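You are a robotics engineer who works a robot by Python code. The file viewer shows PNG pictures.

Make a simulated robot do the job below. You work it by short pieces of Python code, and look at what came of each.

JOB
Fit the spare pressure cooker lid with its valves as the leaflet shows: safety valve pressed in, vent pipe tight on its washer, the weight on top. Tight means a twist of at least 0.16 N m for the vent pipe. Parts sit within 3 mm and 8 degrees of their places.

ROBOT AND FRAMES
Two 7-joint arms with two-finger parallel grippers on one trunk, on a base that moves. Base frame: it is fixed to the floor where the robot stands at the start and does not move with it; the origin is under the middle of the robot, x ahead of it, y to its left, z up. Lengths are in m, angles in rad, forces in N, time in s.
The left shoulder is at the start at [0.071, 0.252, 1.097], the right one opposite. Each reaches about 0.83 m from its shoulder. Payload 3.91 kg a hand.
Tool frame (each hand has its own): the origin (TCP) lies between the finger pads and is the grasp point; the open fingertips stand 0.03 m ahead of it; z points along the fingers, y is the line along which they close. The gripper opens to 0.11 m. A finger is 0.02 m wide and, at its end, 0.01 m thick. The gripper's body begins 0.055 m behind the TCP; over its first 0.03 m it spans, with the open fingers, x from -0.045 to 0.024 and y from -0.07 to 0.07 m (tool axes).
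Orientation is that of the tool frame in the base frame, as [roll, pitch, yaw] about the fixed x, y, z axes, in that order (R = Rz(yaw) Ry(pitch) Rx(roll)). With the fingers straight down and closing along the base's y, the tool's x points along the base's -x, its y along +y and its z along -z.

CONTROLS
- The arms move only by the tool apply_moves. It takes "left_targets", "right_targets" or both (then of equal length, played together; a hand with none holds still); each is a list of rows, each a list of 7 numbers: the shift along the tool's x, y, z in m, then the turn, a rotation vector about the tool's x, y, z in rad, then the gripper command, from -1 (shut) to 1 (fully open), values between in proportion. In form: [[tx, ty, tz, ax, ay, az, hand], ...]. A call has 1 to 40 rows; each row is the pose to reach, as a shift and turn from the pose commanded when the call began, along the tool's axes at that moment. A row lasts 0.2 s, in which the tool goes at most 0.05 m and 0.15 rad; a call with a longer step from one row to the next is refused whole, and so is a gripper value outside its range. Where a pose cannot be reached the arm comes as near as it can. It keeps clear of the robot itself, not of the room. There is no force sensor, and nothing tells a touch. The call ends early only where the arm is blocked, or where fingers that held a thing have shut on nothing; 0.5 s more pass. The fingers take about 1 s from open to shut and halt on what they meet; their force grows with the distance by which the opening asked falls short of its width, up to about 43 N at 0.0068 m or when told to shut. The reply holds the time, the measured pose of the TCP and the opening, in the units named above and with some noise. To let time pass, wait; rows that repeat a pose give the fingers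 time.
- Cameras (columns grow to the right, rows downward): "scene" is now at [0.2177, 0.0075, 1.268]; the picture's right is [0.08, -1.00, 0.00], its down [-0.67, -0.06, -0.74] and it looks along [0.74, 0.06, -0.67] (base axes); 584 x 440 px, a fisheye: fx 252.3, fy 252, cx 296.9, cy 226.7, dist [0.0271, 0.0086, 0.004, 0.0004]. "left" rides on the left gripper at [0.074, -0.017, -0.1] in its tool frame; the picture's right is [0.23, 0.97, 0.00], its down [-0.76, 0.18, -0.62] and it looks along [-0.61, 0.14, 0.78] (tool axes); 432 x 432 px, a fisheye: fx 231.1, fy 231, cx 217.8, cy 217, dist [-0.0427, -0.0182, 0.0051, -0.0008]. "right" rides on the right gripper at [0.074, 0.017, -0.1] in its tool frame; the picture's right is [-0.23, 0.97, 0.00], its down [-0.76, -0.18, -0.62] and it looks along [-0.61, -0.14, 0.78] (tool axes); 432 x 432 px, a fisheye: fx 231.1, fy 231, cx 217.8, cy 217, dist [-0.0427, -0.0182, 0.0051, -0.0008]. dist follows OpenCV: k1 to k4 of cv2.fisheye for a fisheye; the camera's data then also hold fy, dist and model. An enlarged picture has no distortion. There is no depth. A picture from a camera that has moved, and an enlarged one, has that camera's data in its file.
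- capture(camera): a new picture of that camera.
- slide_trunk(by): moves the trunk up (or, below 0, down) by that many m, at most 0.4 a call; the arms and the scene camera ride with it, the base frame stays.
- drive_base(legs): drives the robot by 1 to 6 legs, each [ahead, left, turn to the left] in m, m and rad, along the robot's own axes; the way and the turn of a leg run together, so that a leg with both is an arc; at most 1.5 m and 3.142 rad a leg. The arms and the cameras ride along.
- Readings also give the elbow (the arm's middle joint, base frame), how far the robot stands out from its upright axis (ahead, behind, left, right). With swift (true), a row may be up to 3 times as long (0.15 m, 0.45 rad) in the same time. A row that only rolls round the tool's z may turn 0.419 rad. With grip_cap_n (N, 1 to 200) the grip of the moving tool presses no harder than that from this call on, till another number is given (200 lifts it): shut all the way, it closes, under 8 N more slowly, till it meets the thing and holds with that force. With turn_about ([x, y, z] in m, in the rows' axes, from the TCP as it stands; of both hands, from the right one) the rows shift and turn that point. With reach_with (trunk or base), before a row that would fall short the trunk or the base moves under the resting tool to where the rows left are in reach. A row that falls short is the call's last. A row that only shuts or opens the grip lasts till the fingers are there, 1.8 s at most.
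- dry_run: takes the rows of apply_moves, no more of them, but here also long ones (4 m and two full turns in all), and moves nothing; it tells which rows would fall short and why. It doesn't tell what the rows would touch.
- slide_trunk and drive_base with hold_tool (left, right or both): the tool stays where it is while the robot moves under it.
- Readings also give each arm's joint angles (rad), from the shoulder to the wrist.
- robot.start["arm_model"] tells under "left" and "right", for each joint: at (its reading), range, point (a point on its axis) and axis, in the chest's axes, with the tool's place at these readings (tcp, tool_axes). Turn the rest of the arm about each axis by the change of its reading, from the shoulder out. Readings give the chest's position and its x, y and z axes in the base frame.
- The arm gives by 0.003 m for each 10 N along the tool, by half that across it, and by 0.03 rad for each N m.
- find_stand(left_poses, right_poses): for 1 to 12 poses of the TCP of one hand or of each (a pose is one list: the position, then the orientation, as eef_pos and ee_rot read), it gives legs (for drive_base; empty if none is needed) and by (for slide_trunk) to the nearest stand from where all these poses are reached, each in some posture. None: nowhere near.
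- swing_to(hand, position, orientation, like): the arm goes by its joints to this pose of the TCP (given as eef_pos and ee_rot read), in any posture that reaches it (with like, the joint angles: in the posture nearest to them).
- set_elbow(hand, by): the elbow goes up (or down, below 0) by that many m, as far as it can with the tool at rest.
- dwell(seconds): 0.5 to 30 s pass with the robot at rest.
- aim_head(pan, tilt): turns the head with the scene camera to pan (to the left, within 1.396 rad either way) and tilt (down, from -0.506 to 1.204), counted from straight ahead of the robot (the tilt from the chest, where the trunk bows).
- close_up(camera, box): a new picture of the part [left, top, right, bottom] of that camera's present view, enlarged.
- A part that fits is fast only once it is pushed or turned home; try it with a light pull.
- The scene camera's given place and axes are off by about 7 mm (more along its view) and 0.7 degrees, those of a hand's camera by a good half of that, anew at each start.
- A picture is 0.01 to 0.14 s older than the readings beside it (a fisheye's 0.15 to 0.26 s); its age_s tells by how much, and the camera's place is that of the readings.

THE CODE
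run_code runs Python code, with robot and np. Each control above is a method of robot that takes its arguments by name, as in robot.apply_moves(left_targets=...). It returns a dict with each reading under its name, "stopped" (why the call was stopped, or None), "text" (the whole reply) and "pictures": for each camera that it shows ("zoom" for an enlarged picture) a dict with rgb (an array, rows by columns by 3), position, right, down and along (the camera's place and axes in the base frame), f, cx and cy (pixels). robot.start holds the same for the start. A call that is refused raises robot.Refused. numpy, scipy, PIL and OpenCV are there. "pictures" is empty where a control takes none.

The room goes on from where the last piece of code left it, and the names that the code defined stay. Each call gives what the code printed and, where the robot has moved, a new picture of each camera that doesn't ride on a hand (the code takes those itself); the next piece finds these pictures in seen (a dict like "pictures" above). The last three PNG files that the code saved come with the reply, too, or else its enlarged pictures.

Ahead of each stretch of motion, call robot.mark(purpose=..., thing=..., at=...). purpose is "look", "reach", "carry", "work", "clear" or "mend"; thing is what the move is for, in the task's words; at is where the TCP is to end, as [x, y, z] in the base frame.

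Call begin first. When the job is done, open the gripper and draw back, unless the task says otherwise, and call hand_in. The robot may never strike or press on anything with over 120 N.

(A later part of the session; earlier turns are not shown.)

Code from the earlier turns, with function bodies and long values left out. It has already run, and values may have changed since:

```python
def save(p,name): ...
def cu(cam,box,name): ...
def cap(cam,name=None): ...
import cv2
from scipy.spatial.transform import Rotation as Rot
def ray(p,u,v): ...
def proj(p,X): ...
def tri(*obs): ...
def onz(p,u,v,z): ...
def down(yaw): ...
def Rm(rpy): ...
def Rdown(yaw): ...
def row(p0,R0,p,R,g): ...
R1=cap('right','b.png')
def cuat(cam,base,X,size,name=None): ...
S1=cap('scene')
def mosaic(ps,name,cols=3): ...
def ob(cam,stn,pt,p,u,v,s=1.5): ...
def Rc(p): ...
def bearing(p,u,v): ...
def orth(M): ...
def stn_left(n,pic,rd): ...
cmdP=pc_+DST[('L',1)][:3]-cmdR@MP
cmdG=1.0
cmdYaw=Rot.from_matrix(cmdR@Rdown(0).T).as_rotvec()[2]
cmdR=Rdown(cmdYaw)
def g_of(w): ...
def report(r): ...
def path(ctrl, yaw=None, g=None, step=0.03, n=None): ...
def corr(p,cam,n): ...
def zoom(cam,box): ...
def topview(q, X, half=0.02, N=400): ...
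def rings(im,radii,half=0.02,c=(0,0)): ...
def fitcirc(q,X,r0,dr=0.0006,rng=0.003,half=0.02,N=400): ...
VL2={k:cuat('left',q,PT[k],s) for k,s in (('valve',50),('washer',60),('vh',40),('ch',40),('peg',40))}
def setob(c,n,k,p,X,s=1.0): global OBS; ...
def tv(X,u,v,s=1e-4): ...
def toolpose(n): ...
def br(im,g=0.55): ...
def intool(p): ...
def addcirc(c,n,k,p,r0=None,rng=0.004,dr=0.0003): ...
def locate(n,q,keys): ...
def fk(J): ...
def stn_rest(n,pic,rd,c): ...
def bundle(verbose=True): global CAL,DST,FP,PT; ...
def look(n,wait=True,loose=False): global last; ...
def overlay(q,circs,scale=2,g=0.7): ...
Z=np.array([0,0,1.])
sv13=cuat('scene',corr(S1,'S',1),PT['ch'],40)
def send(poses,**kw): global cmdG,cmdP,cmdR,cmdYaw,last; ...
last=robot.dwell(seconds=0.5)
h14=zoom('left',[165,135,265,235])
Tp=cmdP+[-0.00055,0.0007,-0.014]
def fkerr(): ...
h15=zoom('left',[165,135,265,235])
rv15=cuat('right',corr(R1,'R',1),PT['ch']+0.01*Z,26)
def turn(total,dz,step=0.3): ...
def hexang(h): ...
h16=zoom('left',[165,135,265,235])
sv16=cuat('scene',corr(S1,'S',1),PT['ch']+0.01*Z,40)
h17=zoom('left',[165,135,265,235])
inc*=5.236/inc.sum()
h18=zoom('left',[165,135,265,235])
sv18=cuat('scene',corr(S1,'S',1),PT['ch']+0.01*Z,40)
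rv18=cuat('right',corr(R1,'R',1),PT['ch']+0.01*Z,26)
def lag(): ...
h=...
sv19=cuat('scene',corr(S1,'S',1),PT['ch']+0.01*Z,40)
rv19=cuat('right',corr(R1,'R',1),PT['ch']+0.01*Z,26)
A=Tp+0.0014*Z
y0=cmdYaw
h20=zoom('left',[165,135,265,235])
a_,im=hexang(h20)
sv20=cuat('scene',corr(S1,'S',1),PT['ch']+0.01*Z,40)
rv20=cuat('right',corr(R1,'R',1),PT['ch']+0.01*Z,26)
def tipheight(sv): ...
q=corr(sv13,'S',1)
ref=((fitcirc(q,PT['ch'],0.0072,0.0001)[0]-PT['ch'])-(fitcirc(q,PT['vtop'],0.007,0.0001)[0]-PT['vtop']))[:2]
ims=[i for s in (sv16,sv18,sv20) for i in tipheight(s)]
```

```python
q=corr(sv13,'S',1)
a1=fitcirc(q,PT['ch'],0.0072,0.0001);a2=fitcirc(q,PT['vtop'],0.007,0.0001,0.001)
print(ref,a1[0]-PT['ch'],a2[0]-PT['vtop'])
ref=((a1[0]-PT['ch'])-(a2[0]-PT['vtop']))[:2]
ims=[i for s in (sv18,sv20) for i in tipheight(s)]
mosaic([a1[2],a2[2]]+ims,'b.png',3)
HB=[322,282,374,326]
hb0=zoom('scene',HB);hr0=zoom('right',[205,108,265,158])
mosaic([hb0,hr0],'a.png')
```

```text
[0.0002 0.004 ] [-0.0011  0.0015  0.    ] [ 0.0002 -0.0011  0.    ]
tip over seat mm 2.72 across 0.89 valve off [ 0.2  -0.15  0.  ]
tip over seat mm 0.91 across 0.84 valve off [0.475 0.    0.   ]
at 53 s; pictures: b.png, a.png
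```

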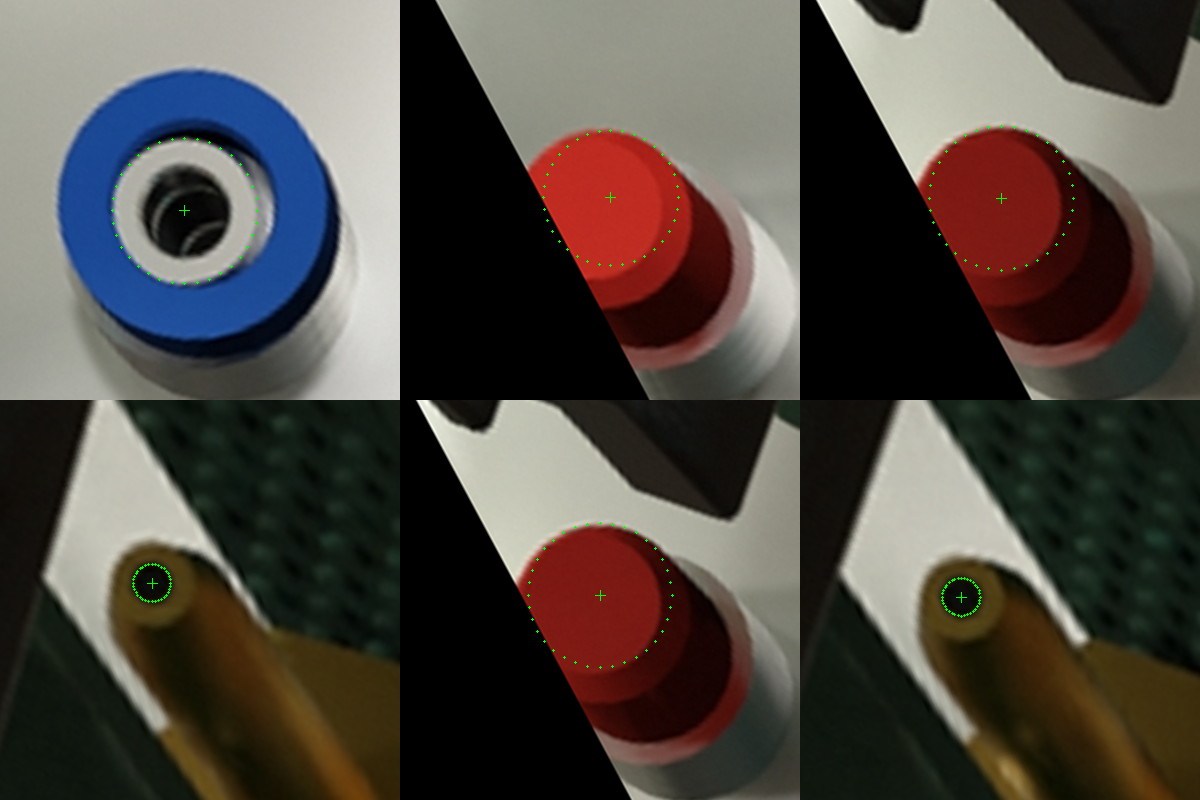

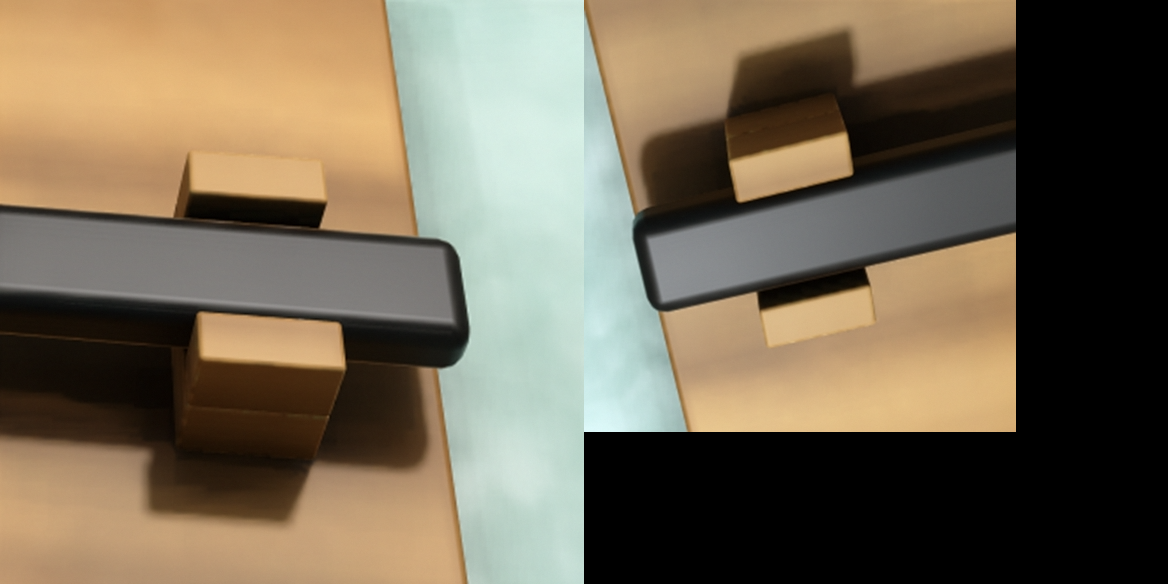

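```python
for i,tot in enumerate([1.0]+[0.4]*10):
    r=turn(tot,-0.0008 if i==0 else -0.00013,step=0.25)
    h=zoom('left',[165,135,265,235]);a_,im=hexang(h);print(a_,lag())
    if np.mean(lag())>4 or abs(a_[0])>2.5 or r['stopped'] or abs(r['left_opening']-0.0235)>0.0005: break
L21=look(21);print(lag(),last['left_opening'])
h21=zoom('left',[165,135,265,235]);print(hexang(h21)[0])
sv21=cuat('scene',corr(S1,'S',1),PT['ch']+0.01*Z,40)
hb1=zoom('scene',HB)
mosaic([br(h21['rgb'],.7),hb1,sv21],'a.png')
```

```text
t 54.7 cmd [ 0.724  -0.0351  0.8725] yaw 0.223 err mm [-1.1  0.5  1.3] rot mrad [ 1.  -1.8 -2. ] open 0.0235 J [-0.841, 2.548, 1.215, 1.906, 1.655, -1.29, 1.346] chest 1.1072 stop None
fk [-1.1  0.3  1.2] [ 0.5 -2.6 -1. ] height over seat mm 2.7
(np.float64(1.0), array([ 0, -4])) (np.float64(-1.0), np.float64(-2.030073839201613))
t 55.4 cmd [ 0.724  -0.0351  0.8724] yaw -0.177 err mm [-1.1  0.6  1.3] rot mrad [-1.1 -2.8 -1.2] open 0.0235 J [-0.836, 2.548, 1.208, 1.906, 1.658, -1.283, 0.946] chest 1.1072 stop None
fk [-0.9  0.6  1.2] [-1.3 -3.3  1. ] height over seat mm 2.6
(np.float64(1.0), array([ 0, -4])) (np.float64(1.0), np.float64(-1.2168624415169962))
t 56.2 cmd [ 0.724  -0.0351  0.8723] yaw -0.577 err mm [-1.1  0.8  1.3] rot mrad [-1.  -0.5 -4.2] open 0.0235 J [-0.841, 2.545, 1.225, 1.908, 1.655, -1.297, 0.543] chest 1.1037 stop None
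fk [-0.8 -0.1  4.7] [-1.1 -5.9 -4.6] height over seat mm 5.9
(np.float64(1.0), array([ 0, -4])) (np.float64(-4.6), np.float64(-4.216270260767315))
t 57.0 cmd [ 0.724  -0.0351  0.8722] yaw -0.977 err mm [-1.4  0.2  1.2] rot mrad [-0.8 -2.4 -3.2] open 0.0235 J [-0.866, 2.541, 1.241, 1.904, 1.641, -1.307, 0.145] chest 1.1068 stop None
fk [-1.   0.4 -0. ] [-2. -1. -1.] height over seat mm 1.1
(np.float64(0.0), array([ 0, -4])) (np.float64(-1.0), np.float64(-3.2143800033345125))
t 57.7 cmd [ 0.724  -0.0351  0.872 ] yaw -1.377 err mm [-1.3  0.2  1.3] rot mrad [-4.  -0.2 -0.2] open 0.0235 J [-0.864, 2.539, 1.246, 1.904, 1.642, -1.311, -0.255] chest 1.1044 stop None
fk [-0.2  0.7  2.6] [-2.5 -3.8  0.4] height over seat mm 3.6
(np.float64(1.0), array([ 0, -6])) (np.float64(0.4), np.float64(-0.2171594215965508))
t 58.6 cmd [ 0.724  -0.0351  0.8719] yaw -1.777 err mm [-1.1  0.1  1.3] rot mrad [-2.1 -0.2 -0.2] open 0.0235 J [-0.883, 2.539, 1.253, 1.899, 1.634, -1.314, -0.658] chest 1.1102 stop None
fk [-0.8  0.5 -2.6] [-4.   3.3 -0.7] height over seat mm -1.7
(np.float64(1.0), array([ 0, -6])) (np.float64(-0.7), np.float64(-0.2153816768016398))
t 59.3 cmd [ 0.724  -0.0351  0.8718] yaw -2.177 err mm [-1.   0.1  1.3] rot mrad [-2.1  2.2  0.8] open 0.0235 J [-0.873, 2.539, 1.253, 1.902, 1.641, -1.318, -1.054] chest 1.1068 stop None
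fk [-1.   0.5  1.5] [-2.   2.   2.1] height over seat mm 2.2
(np.float64(0.5), array([ 0, -6])) (np.float64(2.1), np.float64(0.7831359999429857))
t 60.0 cmd [ 0.724  -0.0351  0.8716] yaw -2.577 err mm [-0.9  0.   1.4] rot mrad [-1.   0.5 -2.2] open 0.0235 J [-0.885, 2.538, 1.265, 1.899, 1.634, -1.326, -1.457] chest 1.1056 stop None
fk [-0.4  0.3  0.7] [-2.3  2.3 -0.4] height over seat mm 1.3
(np.float64(0.5), array([ 0, -6])) (np.float64(-0.4), np.float64(-2.2156778323840602))
t 60.7 cmd [ 0.724  -0.0351  0.8715] yaw -2.977 err mm [-0.9 -0.1  1.4] rot mrad [ 0.4  1.1 -0.2] open 0.0235 J [-0.897, 2.536, 1.278, 1.899, 1.625, -1.337, -1.854] chest 1.106 stop None
fk [-0.5  0.5  0.1] [0.  2.2 0.8] height over seat mm 0.6
(np.float64(0.5), array([ 0, -6])) (np.float64(0.8), np.float64(-0.21627071118034702))
t 61.4 cmd [ 0.724  -0.0351  0.8714] yaw -3.377 err mm [-0.7 -0.4 -0.4] rot mrad [ 1.5 -0.4  2.8] open 0.0235 J [-0.906, 2.536, 1.288, 1.899, 1.62, -1.346, -2.25] chest 1.1061 stop None
fk [-0.9  0.  -0.2] [1.7 3.8 2.4] height over seat mm 0.1
(np.float64(0.5), array([ 0, -6])) (np.float64(2.4), np.float64(2.784025002810956))
t 62.1 cmd [ 0.724  -0.0351  0.8712] yaw -3.777 err mm [-0.8 -0.5 -0.3] rot mrad [ 1.5  2.7 -2.2] open 0.0235 J [-0.895, 2.538, 1.274, 1.899, 1.625, -1.335, -2.656] chest 1.1061 stop None
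fk [-0.6  0.3 -0.1] [ 1.7  2.1 -2.7] height over seat mm 0.1
(np.float64(1.0), array([ 0, -4])) (np.float64(-2.7), np.float64(-2.2153616964669114))
fk err [-0.3  0.4  0.3]
(np.float64(-2.7), np.float64(-2.2153616964669114)) 0.0235
(np.float64(0.5), array([ 0, -6]))
at 63 s; pictures: scene, a.png
```

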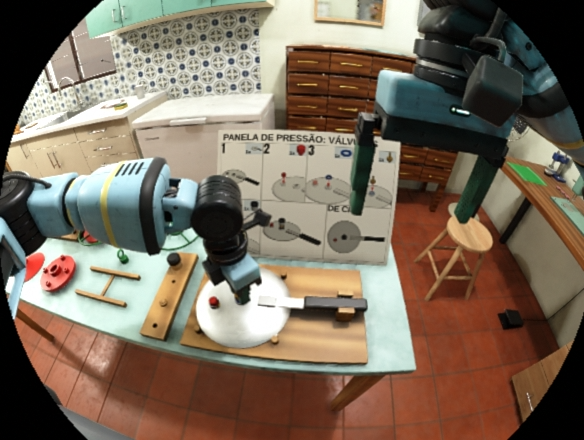

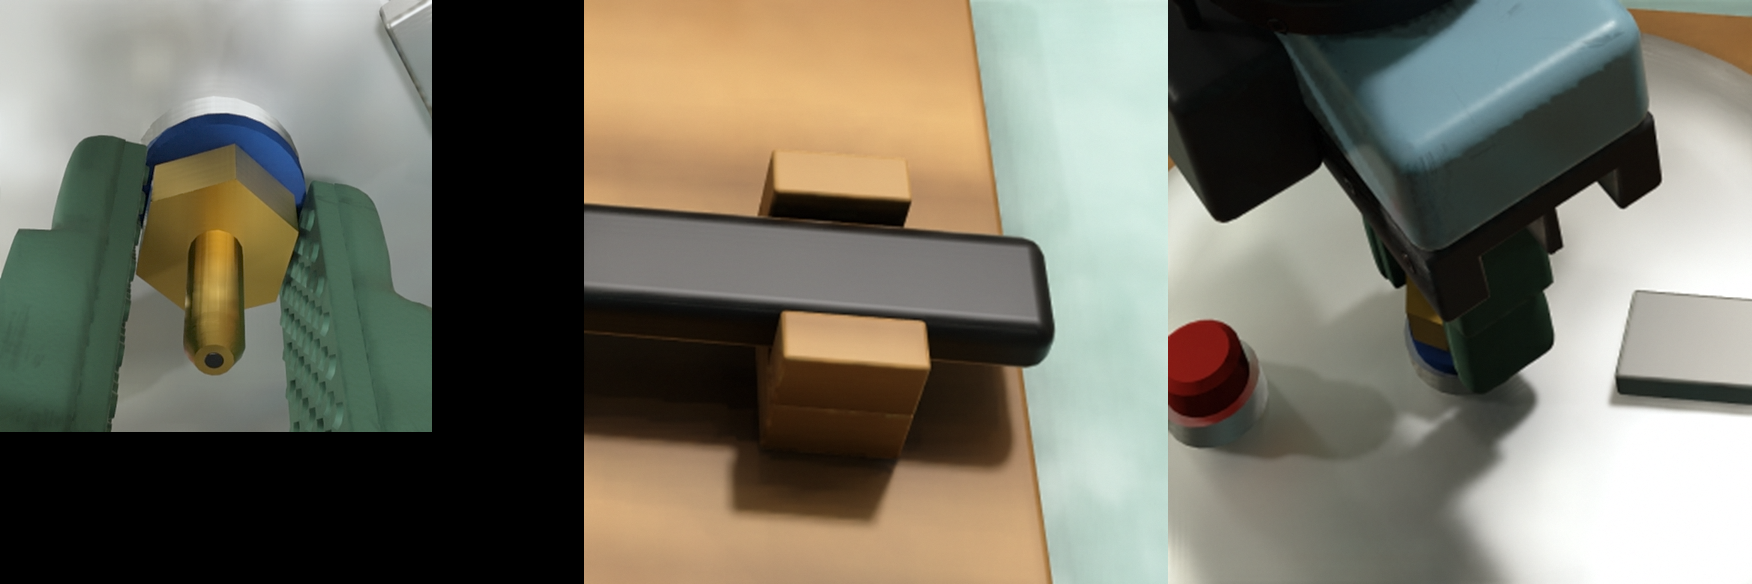

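```python
def fkerr():
    p,R=fk(last['left_joint angles']);ca=orth(np.array(last['chest axes']).T)
    return np.round((np.array(last['chest position'])+ca@p-cmdP)*1000,1),np.round(Rot.from_matrix(ca@R@cmdR.T).as_rotvec()*1000,1)
print(fkerr())
A=Tp+0.0003*Z
y0=cmdYaw
r=send([(A,y0,-1),(A,y0,g_of(0.036))]+[(A,y0+y,g_of(0.036)) for y in np.cumsum(inc)]+[(A,y0+5.236,-1)])
print(fkerr())
h22=zoom('left',[165,135,265,235]);a_,im=hexang(h22);print(a_)
print(fitcirc(intool(h22),[0,0,0.0045],0.0012,0.0002,0.002,half=0.008)[:2])
sv22=cuat('scene',corr(S1,'S',1),PT['ch']+0.01*Z,40)
rv22=cuat('right',corr(R1,'R',1),PT['ch']+0.01*Z,26)
tipheight(sv22)
crop=lambda p,b,s:cv2.resize(br(np.asarray(p['rgb'])[b[1]:b[3],b[0]:b[2]],.6),None,fx=s,fy=s,interpolation=cv2.INTER_CUBIC)
mosaic([crop(p,[220,190,400,410],2.5) for p in (sv18,sv20,sv22)]+[crop(p,[95,120,315,300],2) for p in (rv18,rv20,rv22)],'a.png')
```

```text
(array([-0.8,  0.2,  0. ]), array([ 1.9,  0.4, -2.7]))
t 66.9 cmd [ 0.724  -0.0351  0.8722] yaw 1.459 err mm [-1.3  0.8 -0.3] rot mrad [ 6.7 -3.4 -2. ] open 0.0235 J [-0.803, 2.566, 1.159, 1.906, 1.677, -1.25, 2.581] chest 1.106 stop None
(array([-2.1, -0. , -1.5]), array([ 5.4, -1.3, -2.7]))
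(np.float64(1.0), array([0, 0]))
(array([-0.0001, -0.0001,  0.0045]), np.float64(0.00122))
tip over seat mm -0.13 across 0.93 valve off [ 0.125 -0.075  0.   ]
at 67 s; pictures: scene, a.png
```

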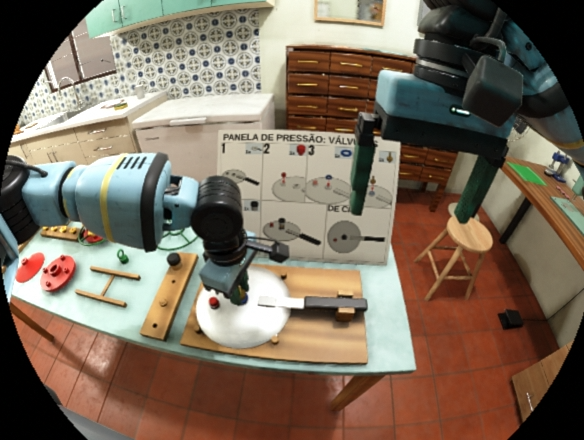

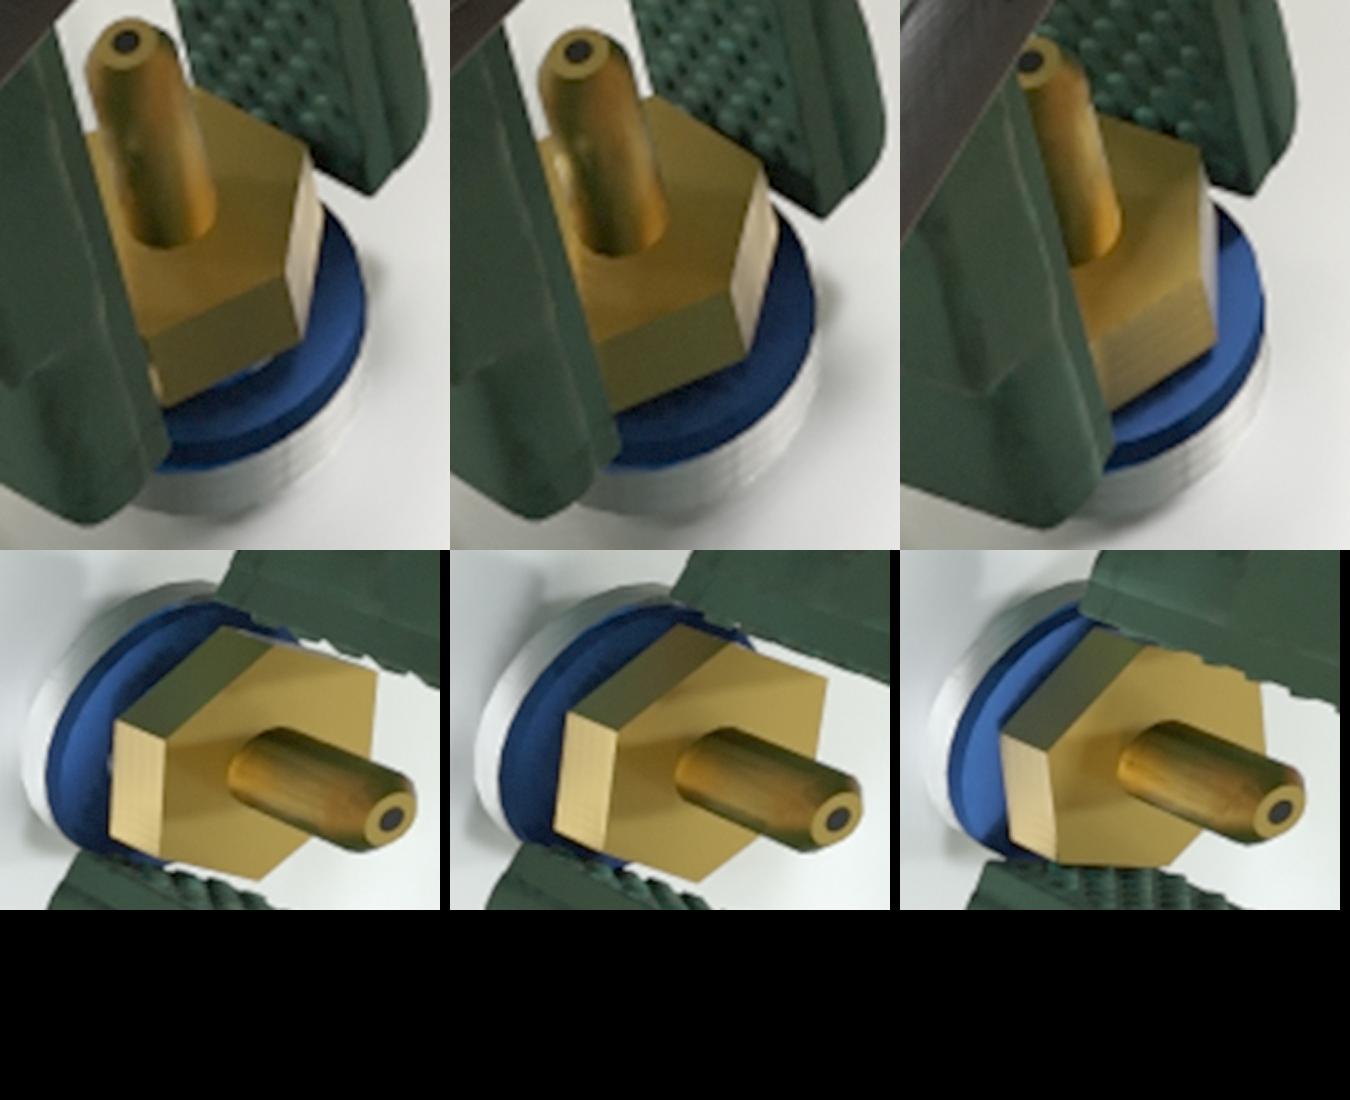

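```python
def turn(total,dz,step=0.3,**kw):
    n=max(1,int(np.ceil(abs(total)/step)));A=cmdP.copy();y0=cmdYaw
    r=send([(A+dz*i/n*Z,y0-total*i/n,cmdG) for i in range(1,n+1)],**kw)
    e,er=fkerr();print('fk',e,er,'height over seat mm %.1f'%((cmdP[2]-Tp[2])*1000+e[2]+0.9));return r
for i,tot in enumerate([0.5]*10):
    r=turn(tot,-0.0006 if i==0 else -0.00014,step=0.25,**({'grip_cap_n':20} if i==0 else {}))
    h=zoom('left',[165,135,265,235]);a_,im=hexang(h);print(a_,lag())
    if np.mean(lag())>4 or abs(a_[0]-1)>2.5 or r['stopped']: break
L23=look(23);print(lag(),last['left_opening'])
h23=zoom('left',[165,135,265,235]);print(hexang(h23)[0])
sv23=cuat('scene',corr(S1,'S',1),PT['ch']+0.01*Z,40)
hb2=zoom('scene',HB)
mosaic([br(h23['rgb'],.7),hb2,sv23],'a.png')
```

```text
t 67.7 cmd [ 0.724  -0.0351  0.8716] yaw 0.959 err mm [-1.2  0.8  0.2] rot mrad [ 3.4 -5.6  1. ] open 0.0239 J [-0.815, 2.56, 1.175, 1.906, 1.667, -1.258, 2.084] chest 1.1067 stop None
fk [-0.7 -0.6  0.2] [ 2.1 -5.7 -0.1] height over seat mm 0.8
(np.float64(1.0), array([0, 0])) (np.float64(-0.1), np.float64(0.9615513591415854))
t 68.6 cmd [ 0.724  -0.0351  0.8715] yaw 0.459 err mm [-1.1  0.8  0.1] rot mrad [-1.9 -4.3 -4. ] open 0.0239 J [-0.841, 2.55, 1.21, 1.906, 1.653, -1.283, 1.58] chest 1.1063 stop None
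fk [-0.8 -0.8  0.5] [-1.  -4.5 -4.7] height over seat mm 1.0
(np.float64(0.5), array([0, 2])) (np.float64(-4.7), np.float64(-4.036048851136522))
t 69.4 cmd [ 0.724  -0.0351  0.8714] yaw -0.041 err mm [-1.1  0.7  0.1] rot mrad [-2.8 -3.9 -1.2] open 0.0239 J [-0.836, 2.552, 1.201, 1.906, 1.658, -1.276, 1.08] chest 1.1063 stop None
fk [-1.3 -0.9 -0.2] [-1.7 -2.1 -3.7] height over seat mm 0.1
(np.float64(0.0), array([0, 2])) (np.float64(-3.7), np.float64(-1.2211574134542016))
t 70.1 cmd [ 0.724  -0.0351  0.8712] yaw -0.541 err mm [-1.1  0.7  0.2] rot mrad [-4.8 -2.9 -0.2] open 0.0239 J [-0.852, 2.545, 1.223, 1.906, 1.649, -1.293, 0.583] chest 1.1059 stop None
fk [-2.2  0.1 -0.3] [-2.4 -0.6 -0. ] height over seat mm -0.1
(np.float64(0.5), array([0, 2])) (np.float64(-0.0), np.float64(-0.22245547175435423))
t 70.9 cmd [ 0.724  -0.0351  0.8711] yaw -1.041 err mm [ 0.1 -0.4  0.4] rot mrad [-2.9 -1.   0.8] open 0.0239 J [-0.857, 2.545, 1.229, 1.904, 1.648, -1.297, 0.08] chest 1.1062 stop None
fk [-2.  -0.4  0.3] [-3.3  0.2 -2.3] height over seat mm 0.3
(np.float64(1.0), array([0, 2])) (np.float64(-2.3), np.float64(0.7831359999430176))
t 71.7 cmd [ 0.724  -0.0351  0.8709] yaw -1.541 err mm [ 0.1 -0.4  0.5] rot mrad [-4.   0.5  0.8] open 0.0239 J [-0.866, 2.541, 1.241, 1.902, 1.644, -1.307, -0.419] chest 1.1057 stop None
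fk [-1.7  0.4  0. ] [-3.3  1.8  1.6] height over seat mm -0.1
(np.float64(1.5), array([2, 2])) (np.float64(1.6), np.float64(0.7828392157995145))
t 72.5 cmd [ 0.724  -0.0351  0.8708] yaw -2.041 err mm [ 0.1 -0.4  0.4] rot mrad [-2.   2.8  0.8] open 0.0239 J [-0.876, 2.539, 1.253, 1.902, 1.639, -1.318, -0.918] chest 1.1059 stop None
fk [-2.2  0.5  0.2] [-1.7  3.7  1.6] height over seat mm -0.0
(np.float64(1.0), array([0, 0])) (np.float64(1.6), np.float64(0.7816358571651447))
t 73.3 cmd [ 0.724  -0.0351  0.8707] yaw -2.541 err mm [-0.1 -0.4  0.4] rot mrad [ 1.2 -2.8 -4.2] open 0.0239 J [-0.887, 2.541, 1.257, 1.902, 1.627, -1.319, -1.417] chest 1.108 stop None
fk [-1.   0.2  0.4] [ 0.4 -0.8 -2.9] height over seat mm 0.0
(np.float64(0.5), array([2, 2])) (np.float64(-2.9), np.float64(-4.216860103705723))
t 74.2 cmd [ 0.724  -0.0351  0.8705] yaw -3.041 err mm [ 0.5 -0.2  0.5] rot mrad [-1.6 -0.2  0.8] open 0.0239 J [-0.885, 2.539, 1.26, 1.902, 1.628, -1.323, -1.916] chest 1.1074 stop None
fk [-1.   0.2  1.1] [ 1.2 -0.8 -0.1] height over seat mm 0.6
(np.float64(0.0), array([2, 2])) (np.float64(-0.1), np.float64(0.7840254255688278))
t 75.1 cmd [ 0.724  -0.0351  0.8704] yaw -3.541 err mm [-1.5 -0.3  0.4] rot mrad [-1.3 -1.6 -2.2] open 0.0239 J [-0.881, 2.538, 1.265, 1.904, 1.63, -1.326, -2.417] chest 1.1058 stop None
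fk [-1.3  0.3  1.7] [-0.6 -2.  -2.2] height over seat mm 1.0
(np.float64(1.0), array([0, 2])) (np.float64(-2.2), np.float64(-2.216566258775143))
fk err [-0.4 -0.   3.4]
(np.float64(-2.2), np.float64(-2.216566258775143)) 0.0239
(np.float64(0.5), array([0, 2]))
at 76 s; pictures: scene, a.png
```

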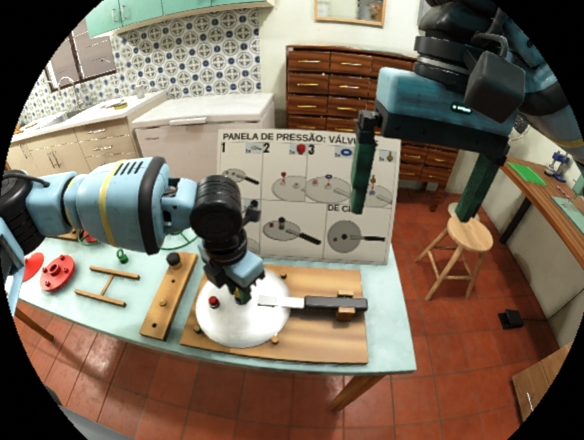

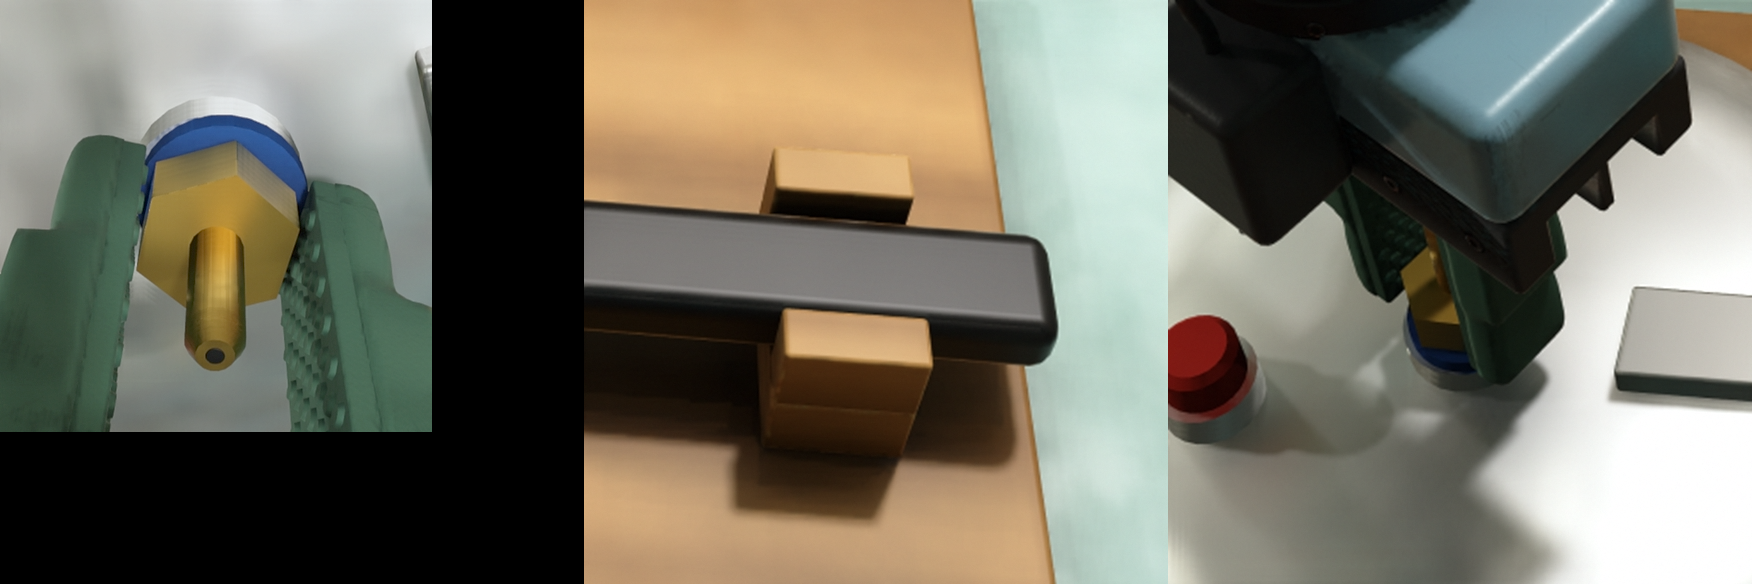

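```python
def profile(h,tipz=0.0045):
    q=intool(h)
    Xt=fitcirc(q,[0,0,tipz],0.0012,0.0002,0.002,half=0.008)[0]
    zs=np.arange(0.006,-0.022,-0.00005)   # relative to the hex underside
    an=np.radians(np.linspace(150,235,170))
    P3=np.stack([Xt[0]+0.014*np.cos(an)[None]+0*zs[:,None],Xt[1]+0.014*np.sin(an)[None]+0*zs[:,None],tipz-0.037+zs[:,None]+0*an[None]],-1)-q['position']
    zc=P3@q['along'];u=q['cx']+q['f']*(P3@q['right'])/zc;v=q['cy']+q['f']*(P3@q['down'])/zc
    im=cv2.remap(br(q['rgb'],.8),u.astype('f4'),v.astype('f4'),cv2.INTER_CUBIC)
    for k in range(0,22,2):
        y=120+20*k;cv2.line(im,(0,y),(10,y),(0,255,0));cv2.putText(im,str(k),(12,y+4),0,0.4,(255,0,0))
    return im
mosaic([profile(h_) for h_ in (h14,h15,h16,h17,h18,h20,h21,h22,h23)],'a.png',9)
c=PT['ch']
cc=[(c-0.0035*Z,0.014),(c-0.0095*Z,0.014),(c-0.0115*Z,0.014)]
hz=zoom('left',[192,146,238,192])
rv23=cuat('right',corr(R1,'R',1),PT['ch']+0.01*Z,26)
mosaic([overlay(corr(VL2['ch'],'L',2),cc),cv2.resize(br(hz['rgb'],.7),None,fx=2,fy=2),crop(sv23,[200,230,400,430],4),crop(rv23,[95,110,315,320],4)],'b.png',2)
```

```text
at 76 s; pictures: a.png, b.png
```

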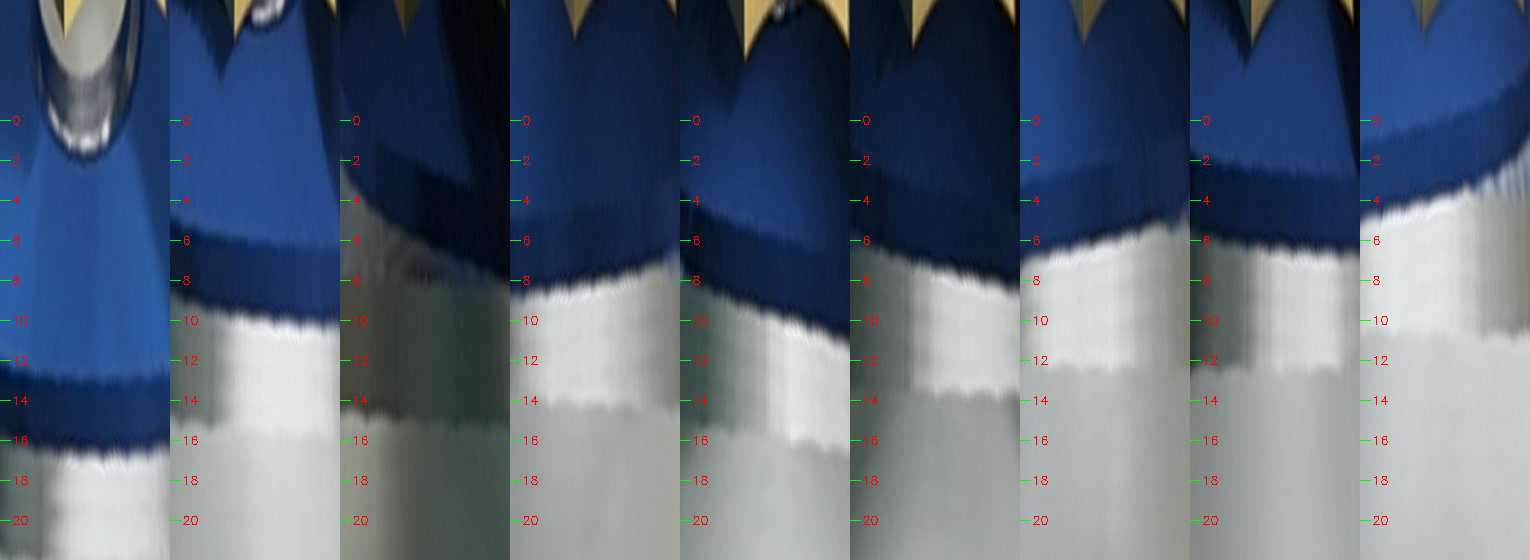

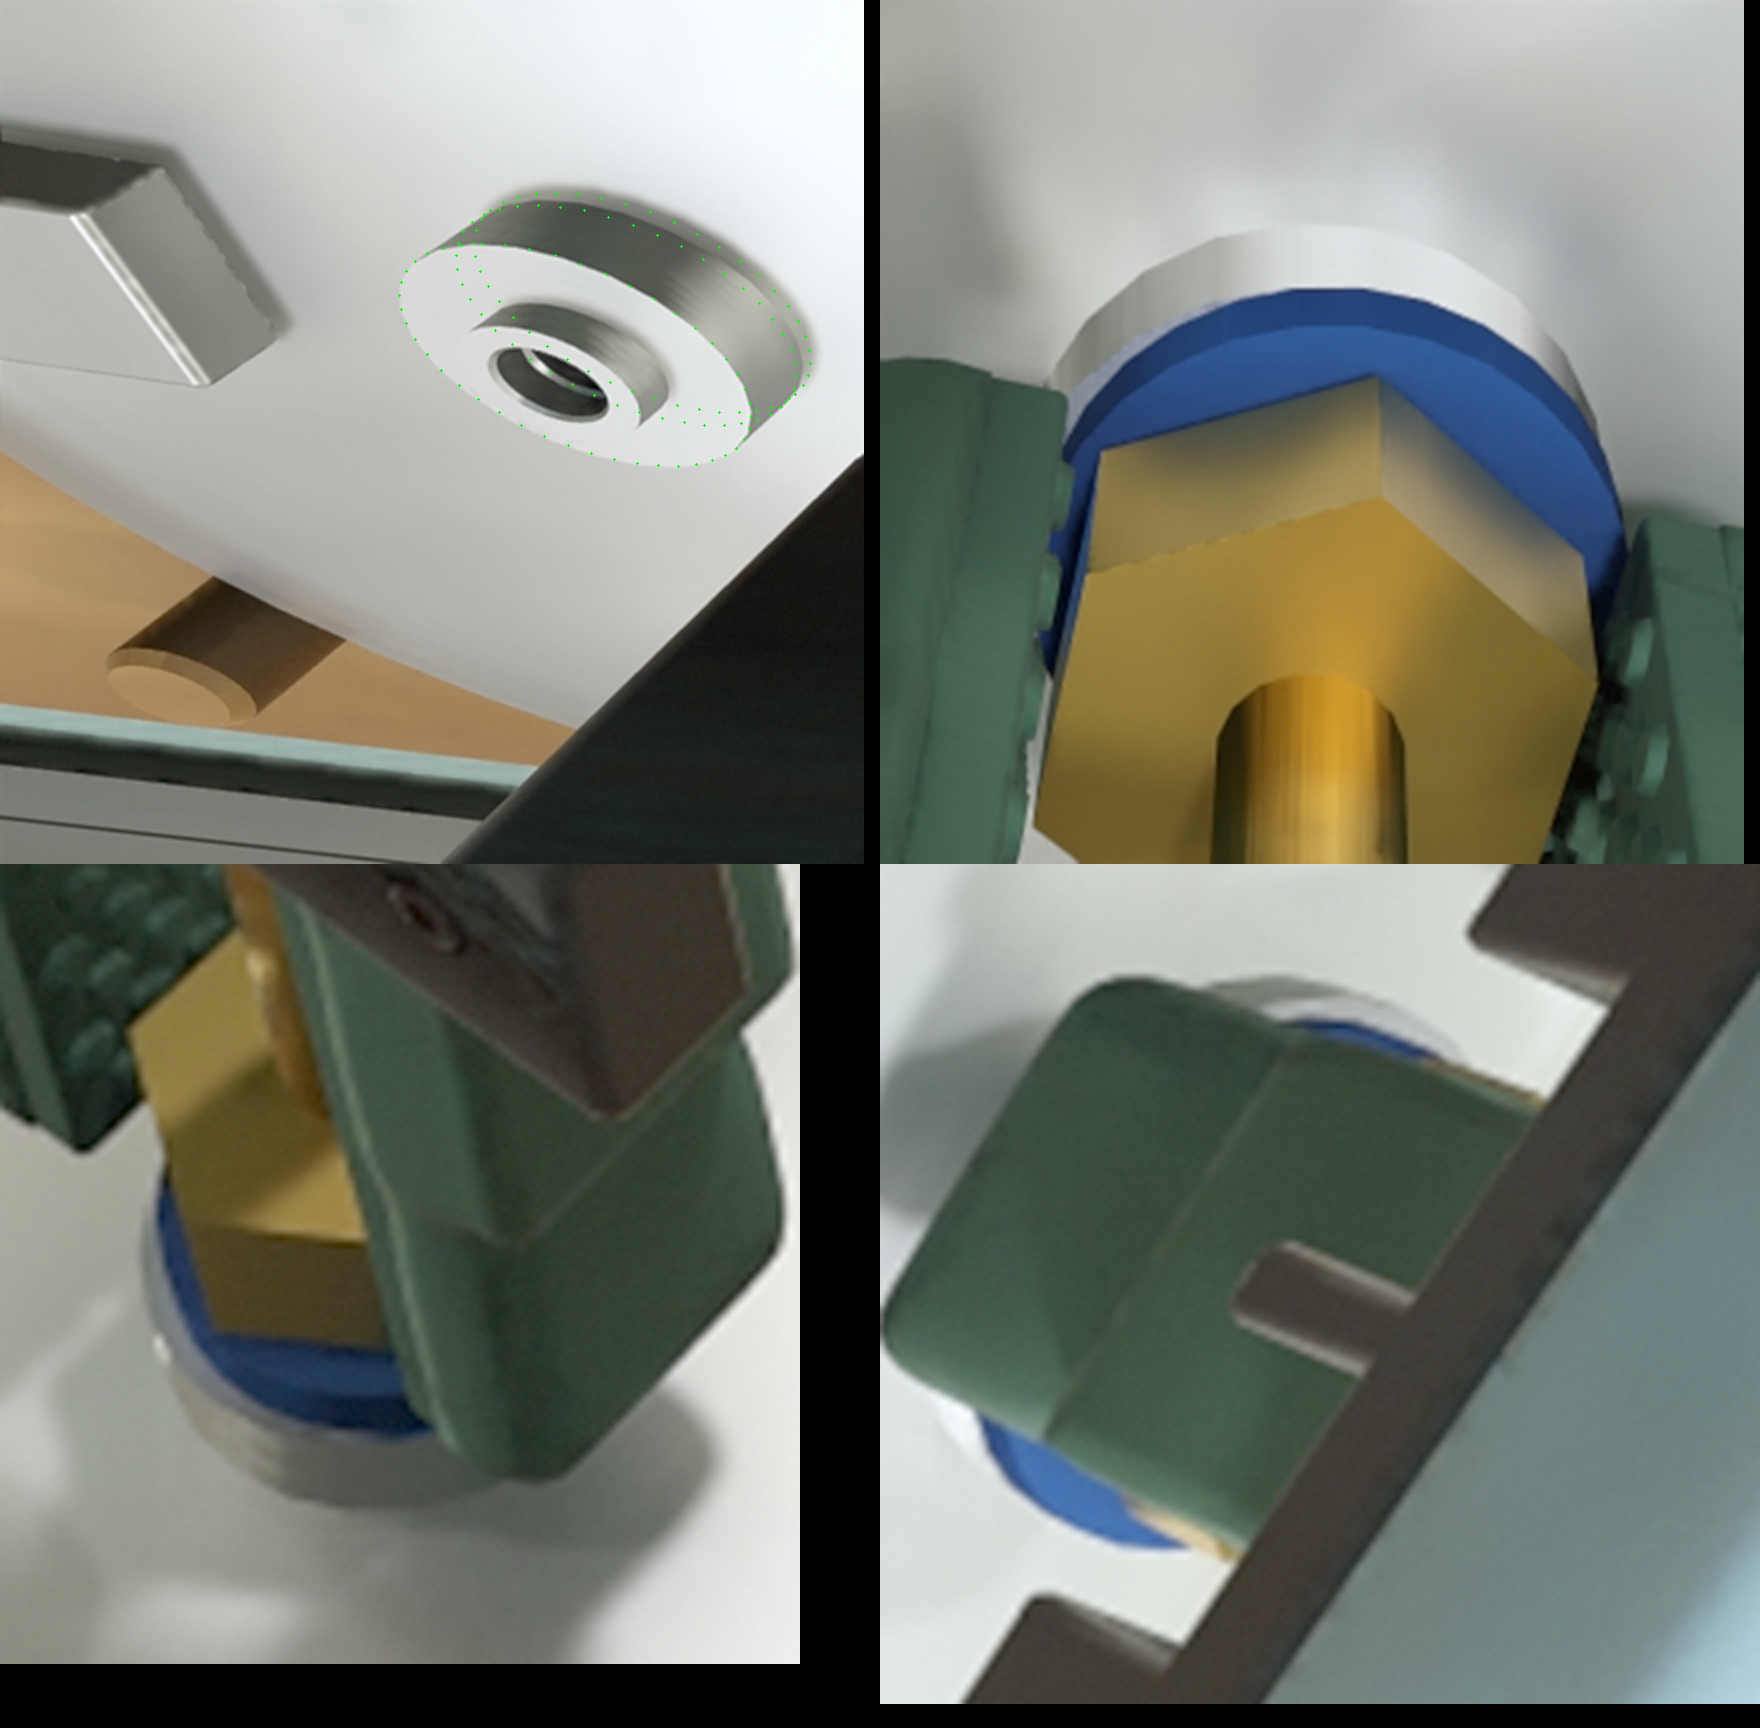

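```python
A=Tp-0.0002*Z
y0=cmdYaw
r=send([(A,y0,-1),(A,y0,g_of(0.036))]+[(A,y0+y,g_of(0.036)) for y in np.cumsum(inc)]+[(A,y0+5.236,-1)])
h24=zoom('left',[165,135,265,235]);a0=hexang(h24)[0][0];print('a0',a0)
HS=[h24]
for i,tot in enumerate([3.2]+[0.35]*7):
    r=turn(tot,-0.0016 if i==0 else -0.00008,step=0.3 if i==0 else 0.18)
    h=zoom('left',[165,135,265,235]);a_,im=hexang(h);print(a_,lag());HS.append(h)
    if np.mean(lag())>4 or abs(a_[0]-a0)>2.5 or r['stopped']: break
L25=look(25);print(lag(),last['left_opening'])
h25=zoom('left',[165,135,265,235]);print(hexang(h25)[0])
sv25=cuat('scene',corr(S1,'S',1),PT['ch']+0.01*Z,40)
hb3=zoom('scene',HB)
mosaic([br(h25['rgb'],.7),hb3,sv25],'a.png');mosaic([profile(h_) for h_ in [h23]+HS+[h25]],'b.png',11)
```

```text
t 80.5 cmd [ 0.724  -0.0351  0.8717] yaw 1.695 err mm [-0.3  0.2  0.4] rot mrad [2.7 2.9 2. ] open 0.0239 J [-0.794, 2.567, 1.154, 1.901, 1.691, -1.246, 2.812] chest 1.1052 stop None
a0 1.5
t 83.2 cmd [ 0.724  -0.0351  0.8701] yaw -1.505 err mm [-1.2 -0.4  1.3] rot mrad [-3.8 -3.8 -2.2] open 0.0239 J [-0.869, 2.541, 1.243, 1.904, 1.637, -1.306, -0.386] chest 1.1072 stop None
fk [ 0.6 -0.1  2.1] [-3.1 -3.6 -5.4] height over seat mm 1.2
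(np.float64(0.0), array([4, 8])) (np.float64(-5.4), np.float64(-2.208783763406925))
t 84.0 cmd [ 0.724  -0.0351  0.8701] yaw -1.855 err mm [-1.3 -0.4  1.2] rot mrad [-3.9 -2.6 -7.2] open 0.0239 J [-0.88, 2.538, 1.257, 1.904, 1.632, -1.316, -0.737] chest 1.1074 stop None
fk [ 0.4 -0.3  2.5] [-4.2 -2.4 -6.7] height over seat mm 1.5
(np.float64(0.0), array([4, 8])) (np.float64(-6.7), np.float64(-7.210572254856731))
t 84.7 cmd [ 0.724  -0.0351  0.87  ] yaw -2.205 err mm [-1.3 -0.3  1.3] rot mrad [-5.4 -0.5 -2.2] open 0.0239 J [-0.894, 2.536, 1.269, 1.902, 1.625, -1.326, -1.084] chest 1.1072 stop None
fk [-0.2 -0.   0.9] [-3.   0.2 -3.1] height over seat mm -0.2
(np.float64(0.0), array([4, 8])) (np.float64(-3.1), np.float64(-2.2087837634065233))
t 85.5 cmd [ 0.724  -0.0351  0.8699] yaw -2.555 err mm [-1.3 -0.2  1.3] rot mrad [-4.7  0.5 -4.2] open 0.0239 J [-0.885, 2.538, 1.258, 1.902, 1.632, -1.318, -1.435] chest 1.1071 stop None
fk [-0.6  0.   1. ] [-3.5  1.5 -2.8] height over seat mm -0.1
(np.float64(0.0), array([4, 8])) (np.float64(-2.8), np.float64(-4.210577731656938))
t 86.2 cmd [ 0.724  -0.0351  0.8698] yaw -2.905 err mm [-1.2  0.3  0.8] rot mrad [-3.5  3.3  1.8] open 0.023 J [-0.887, 2.538, 1.264, 1.902, 1.632, -1.325, -1.78] chest 1.1057 stop None
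fk [-0.9  0.4  0.2] [-2.1  3.8  1.3] height over seat mm -1.0
(np.float64(-11.0), array([2, 6])) (np.float64(1.3), np.float64(1.7892075204487499))
fk err [-1.6 -0.   1.3]
(np.float64(-0.7), np.float64(1.7892075204487499)) 0.0228
(np.float64(-16.5), array([0, 6]))
at 87 s; pictures: scene, a.png, b.png
```

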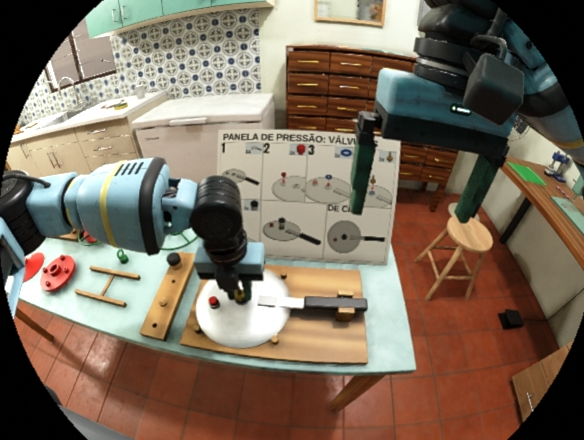

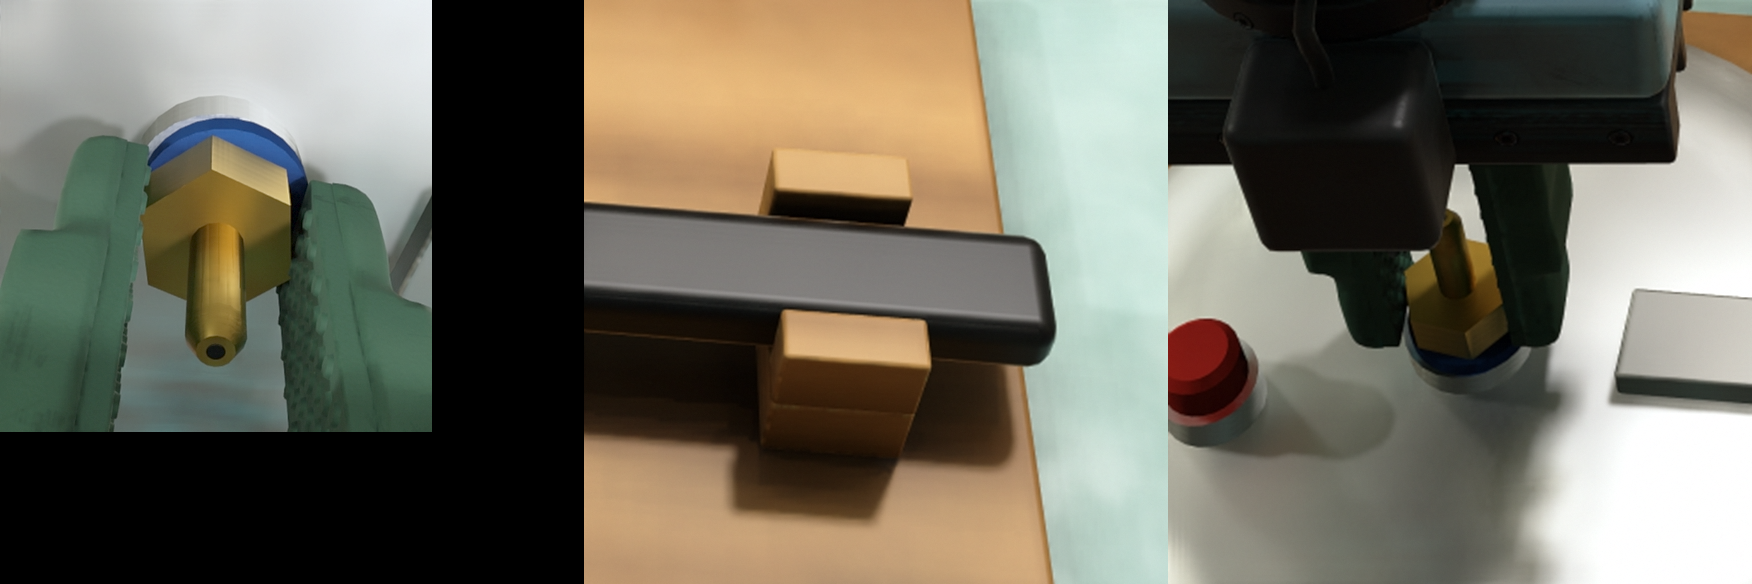

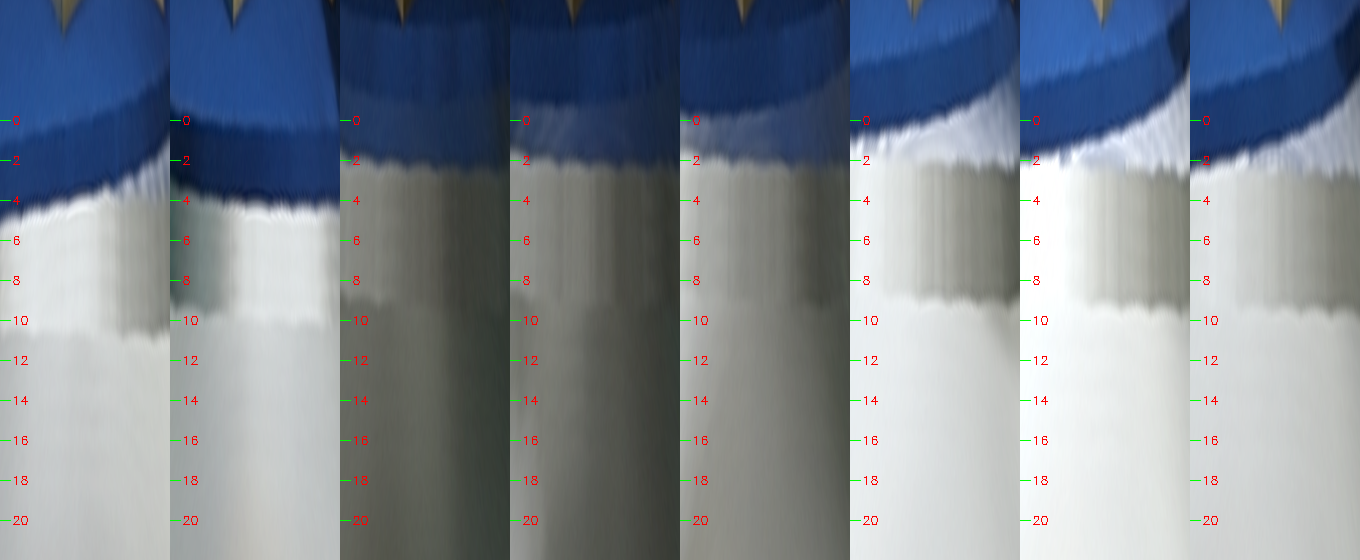

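```python
for i,tot in enumerate([0.24]+[0.035]*5):
    r=turn(tot,0,step=0.12)
    print('lag',lag())
    if np.mean(lag())>8 or r['stopped']: break
L26=look(26);print(lag(),last['left_opening'])
h26=zoom('left',[165,135,265,235]);print(hexang(h26)[0])
sv26=cuat('scene',corr(S1,'S',1),PT['ch']+0.01*Z,40)
hb4=zoom('scene',HB)
mosaic([br(h26['rgb'],.7),hb4,sv26],'a.png')
```

```text
t 87.7 cmd [ 0.724  -0.0351  0.8698] yaw -3.145 err mm [-0.8  0.4  0.5] rot mrad [ 0.4 -2.  -1.2] open 0.0211 J [-0.899, 2.534, 1.278, 1.904, 1.618, -1.333, -2.019] chest 1.1061 stop None
fk [-0.1  0.7  0.4] [-1.6 -2.6 -0.8] height over seat mm -0.8
lag (np.float64(-0.8), np.float64(-1.2155666401552052))
t 88.2 cmd [ 0.724  -0.0351  0.8698] yaw -3.180 err mm [-0.7  0.5  0.5] rot mrad [-1.7 -2.9  9.8] open 0.0211 J [-0.897, 2.536, 1.276, 1.902, 1.62, -1.333, -2.044] chest 1.1061 stop None
fk [0.2 0.6 0.5] [-0.3 -1.9  9.9] height over seat mm -0.7
lag (np.float64(9.9), np.float64(9.781627204730947))
fk err [-0.6  0.1  1.1]
(np.float64(6.9), np.float64(4.784321379393871)) 0.0211
(np.float64(-29.5), array([2, 4]))
at 89 s; pictures: scene, a.png
```

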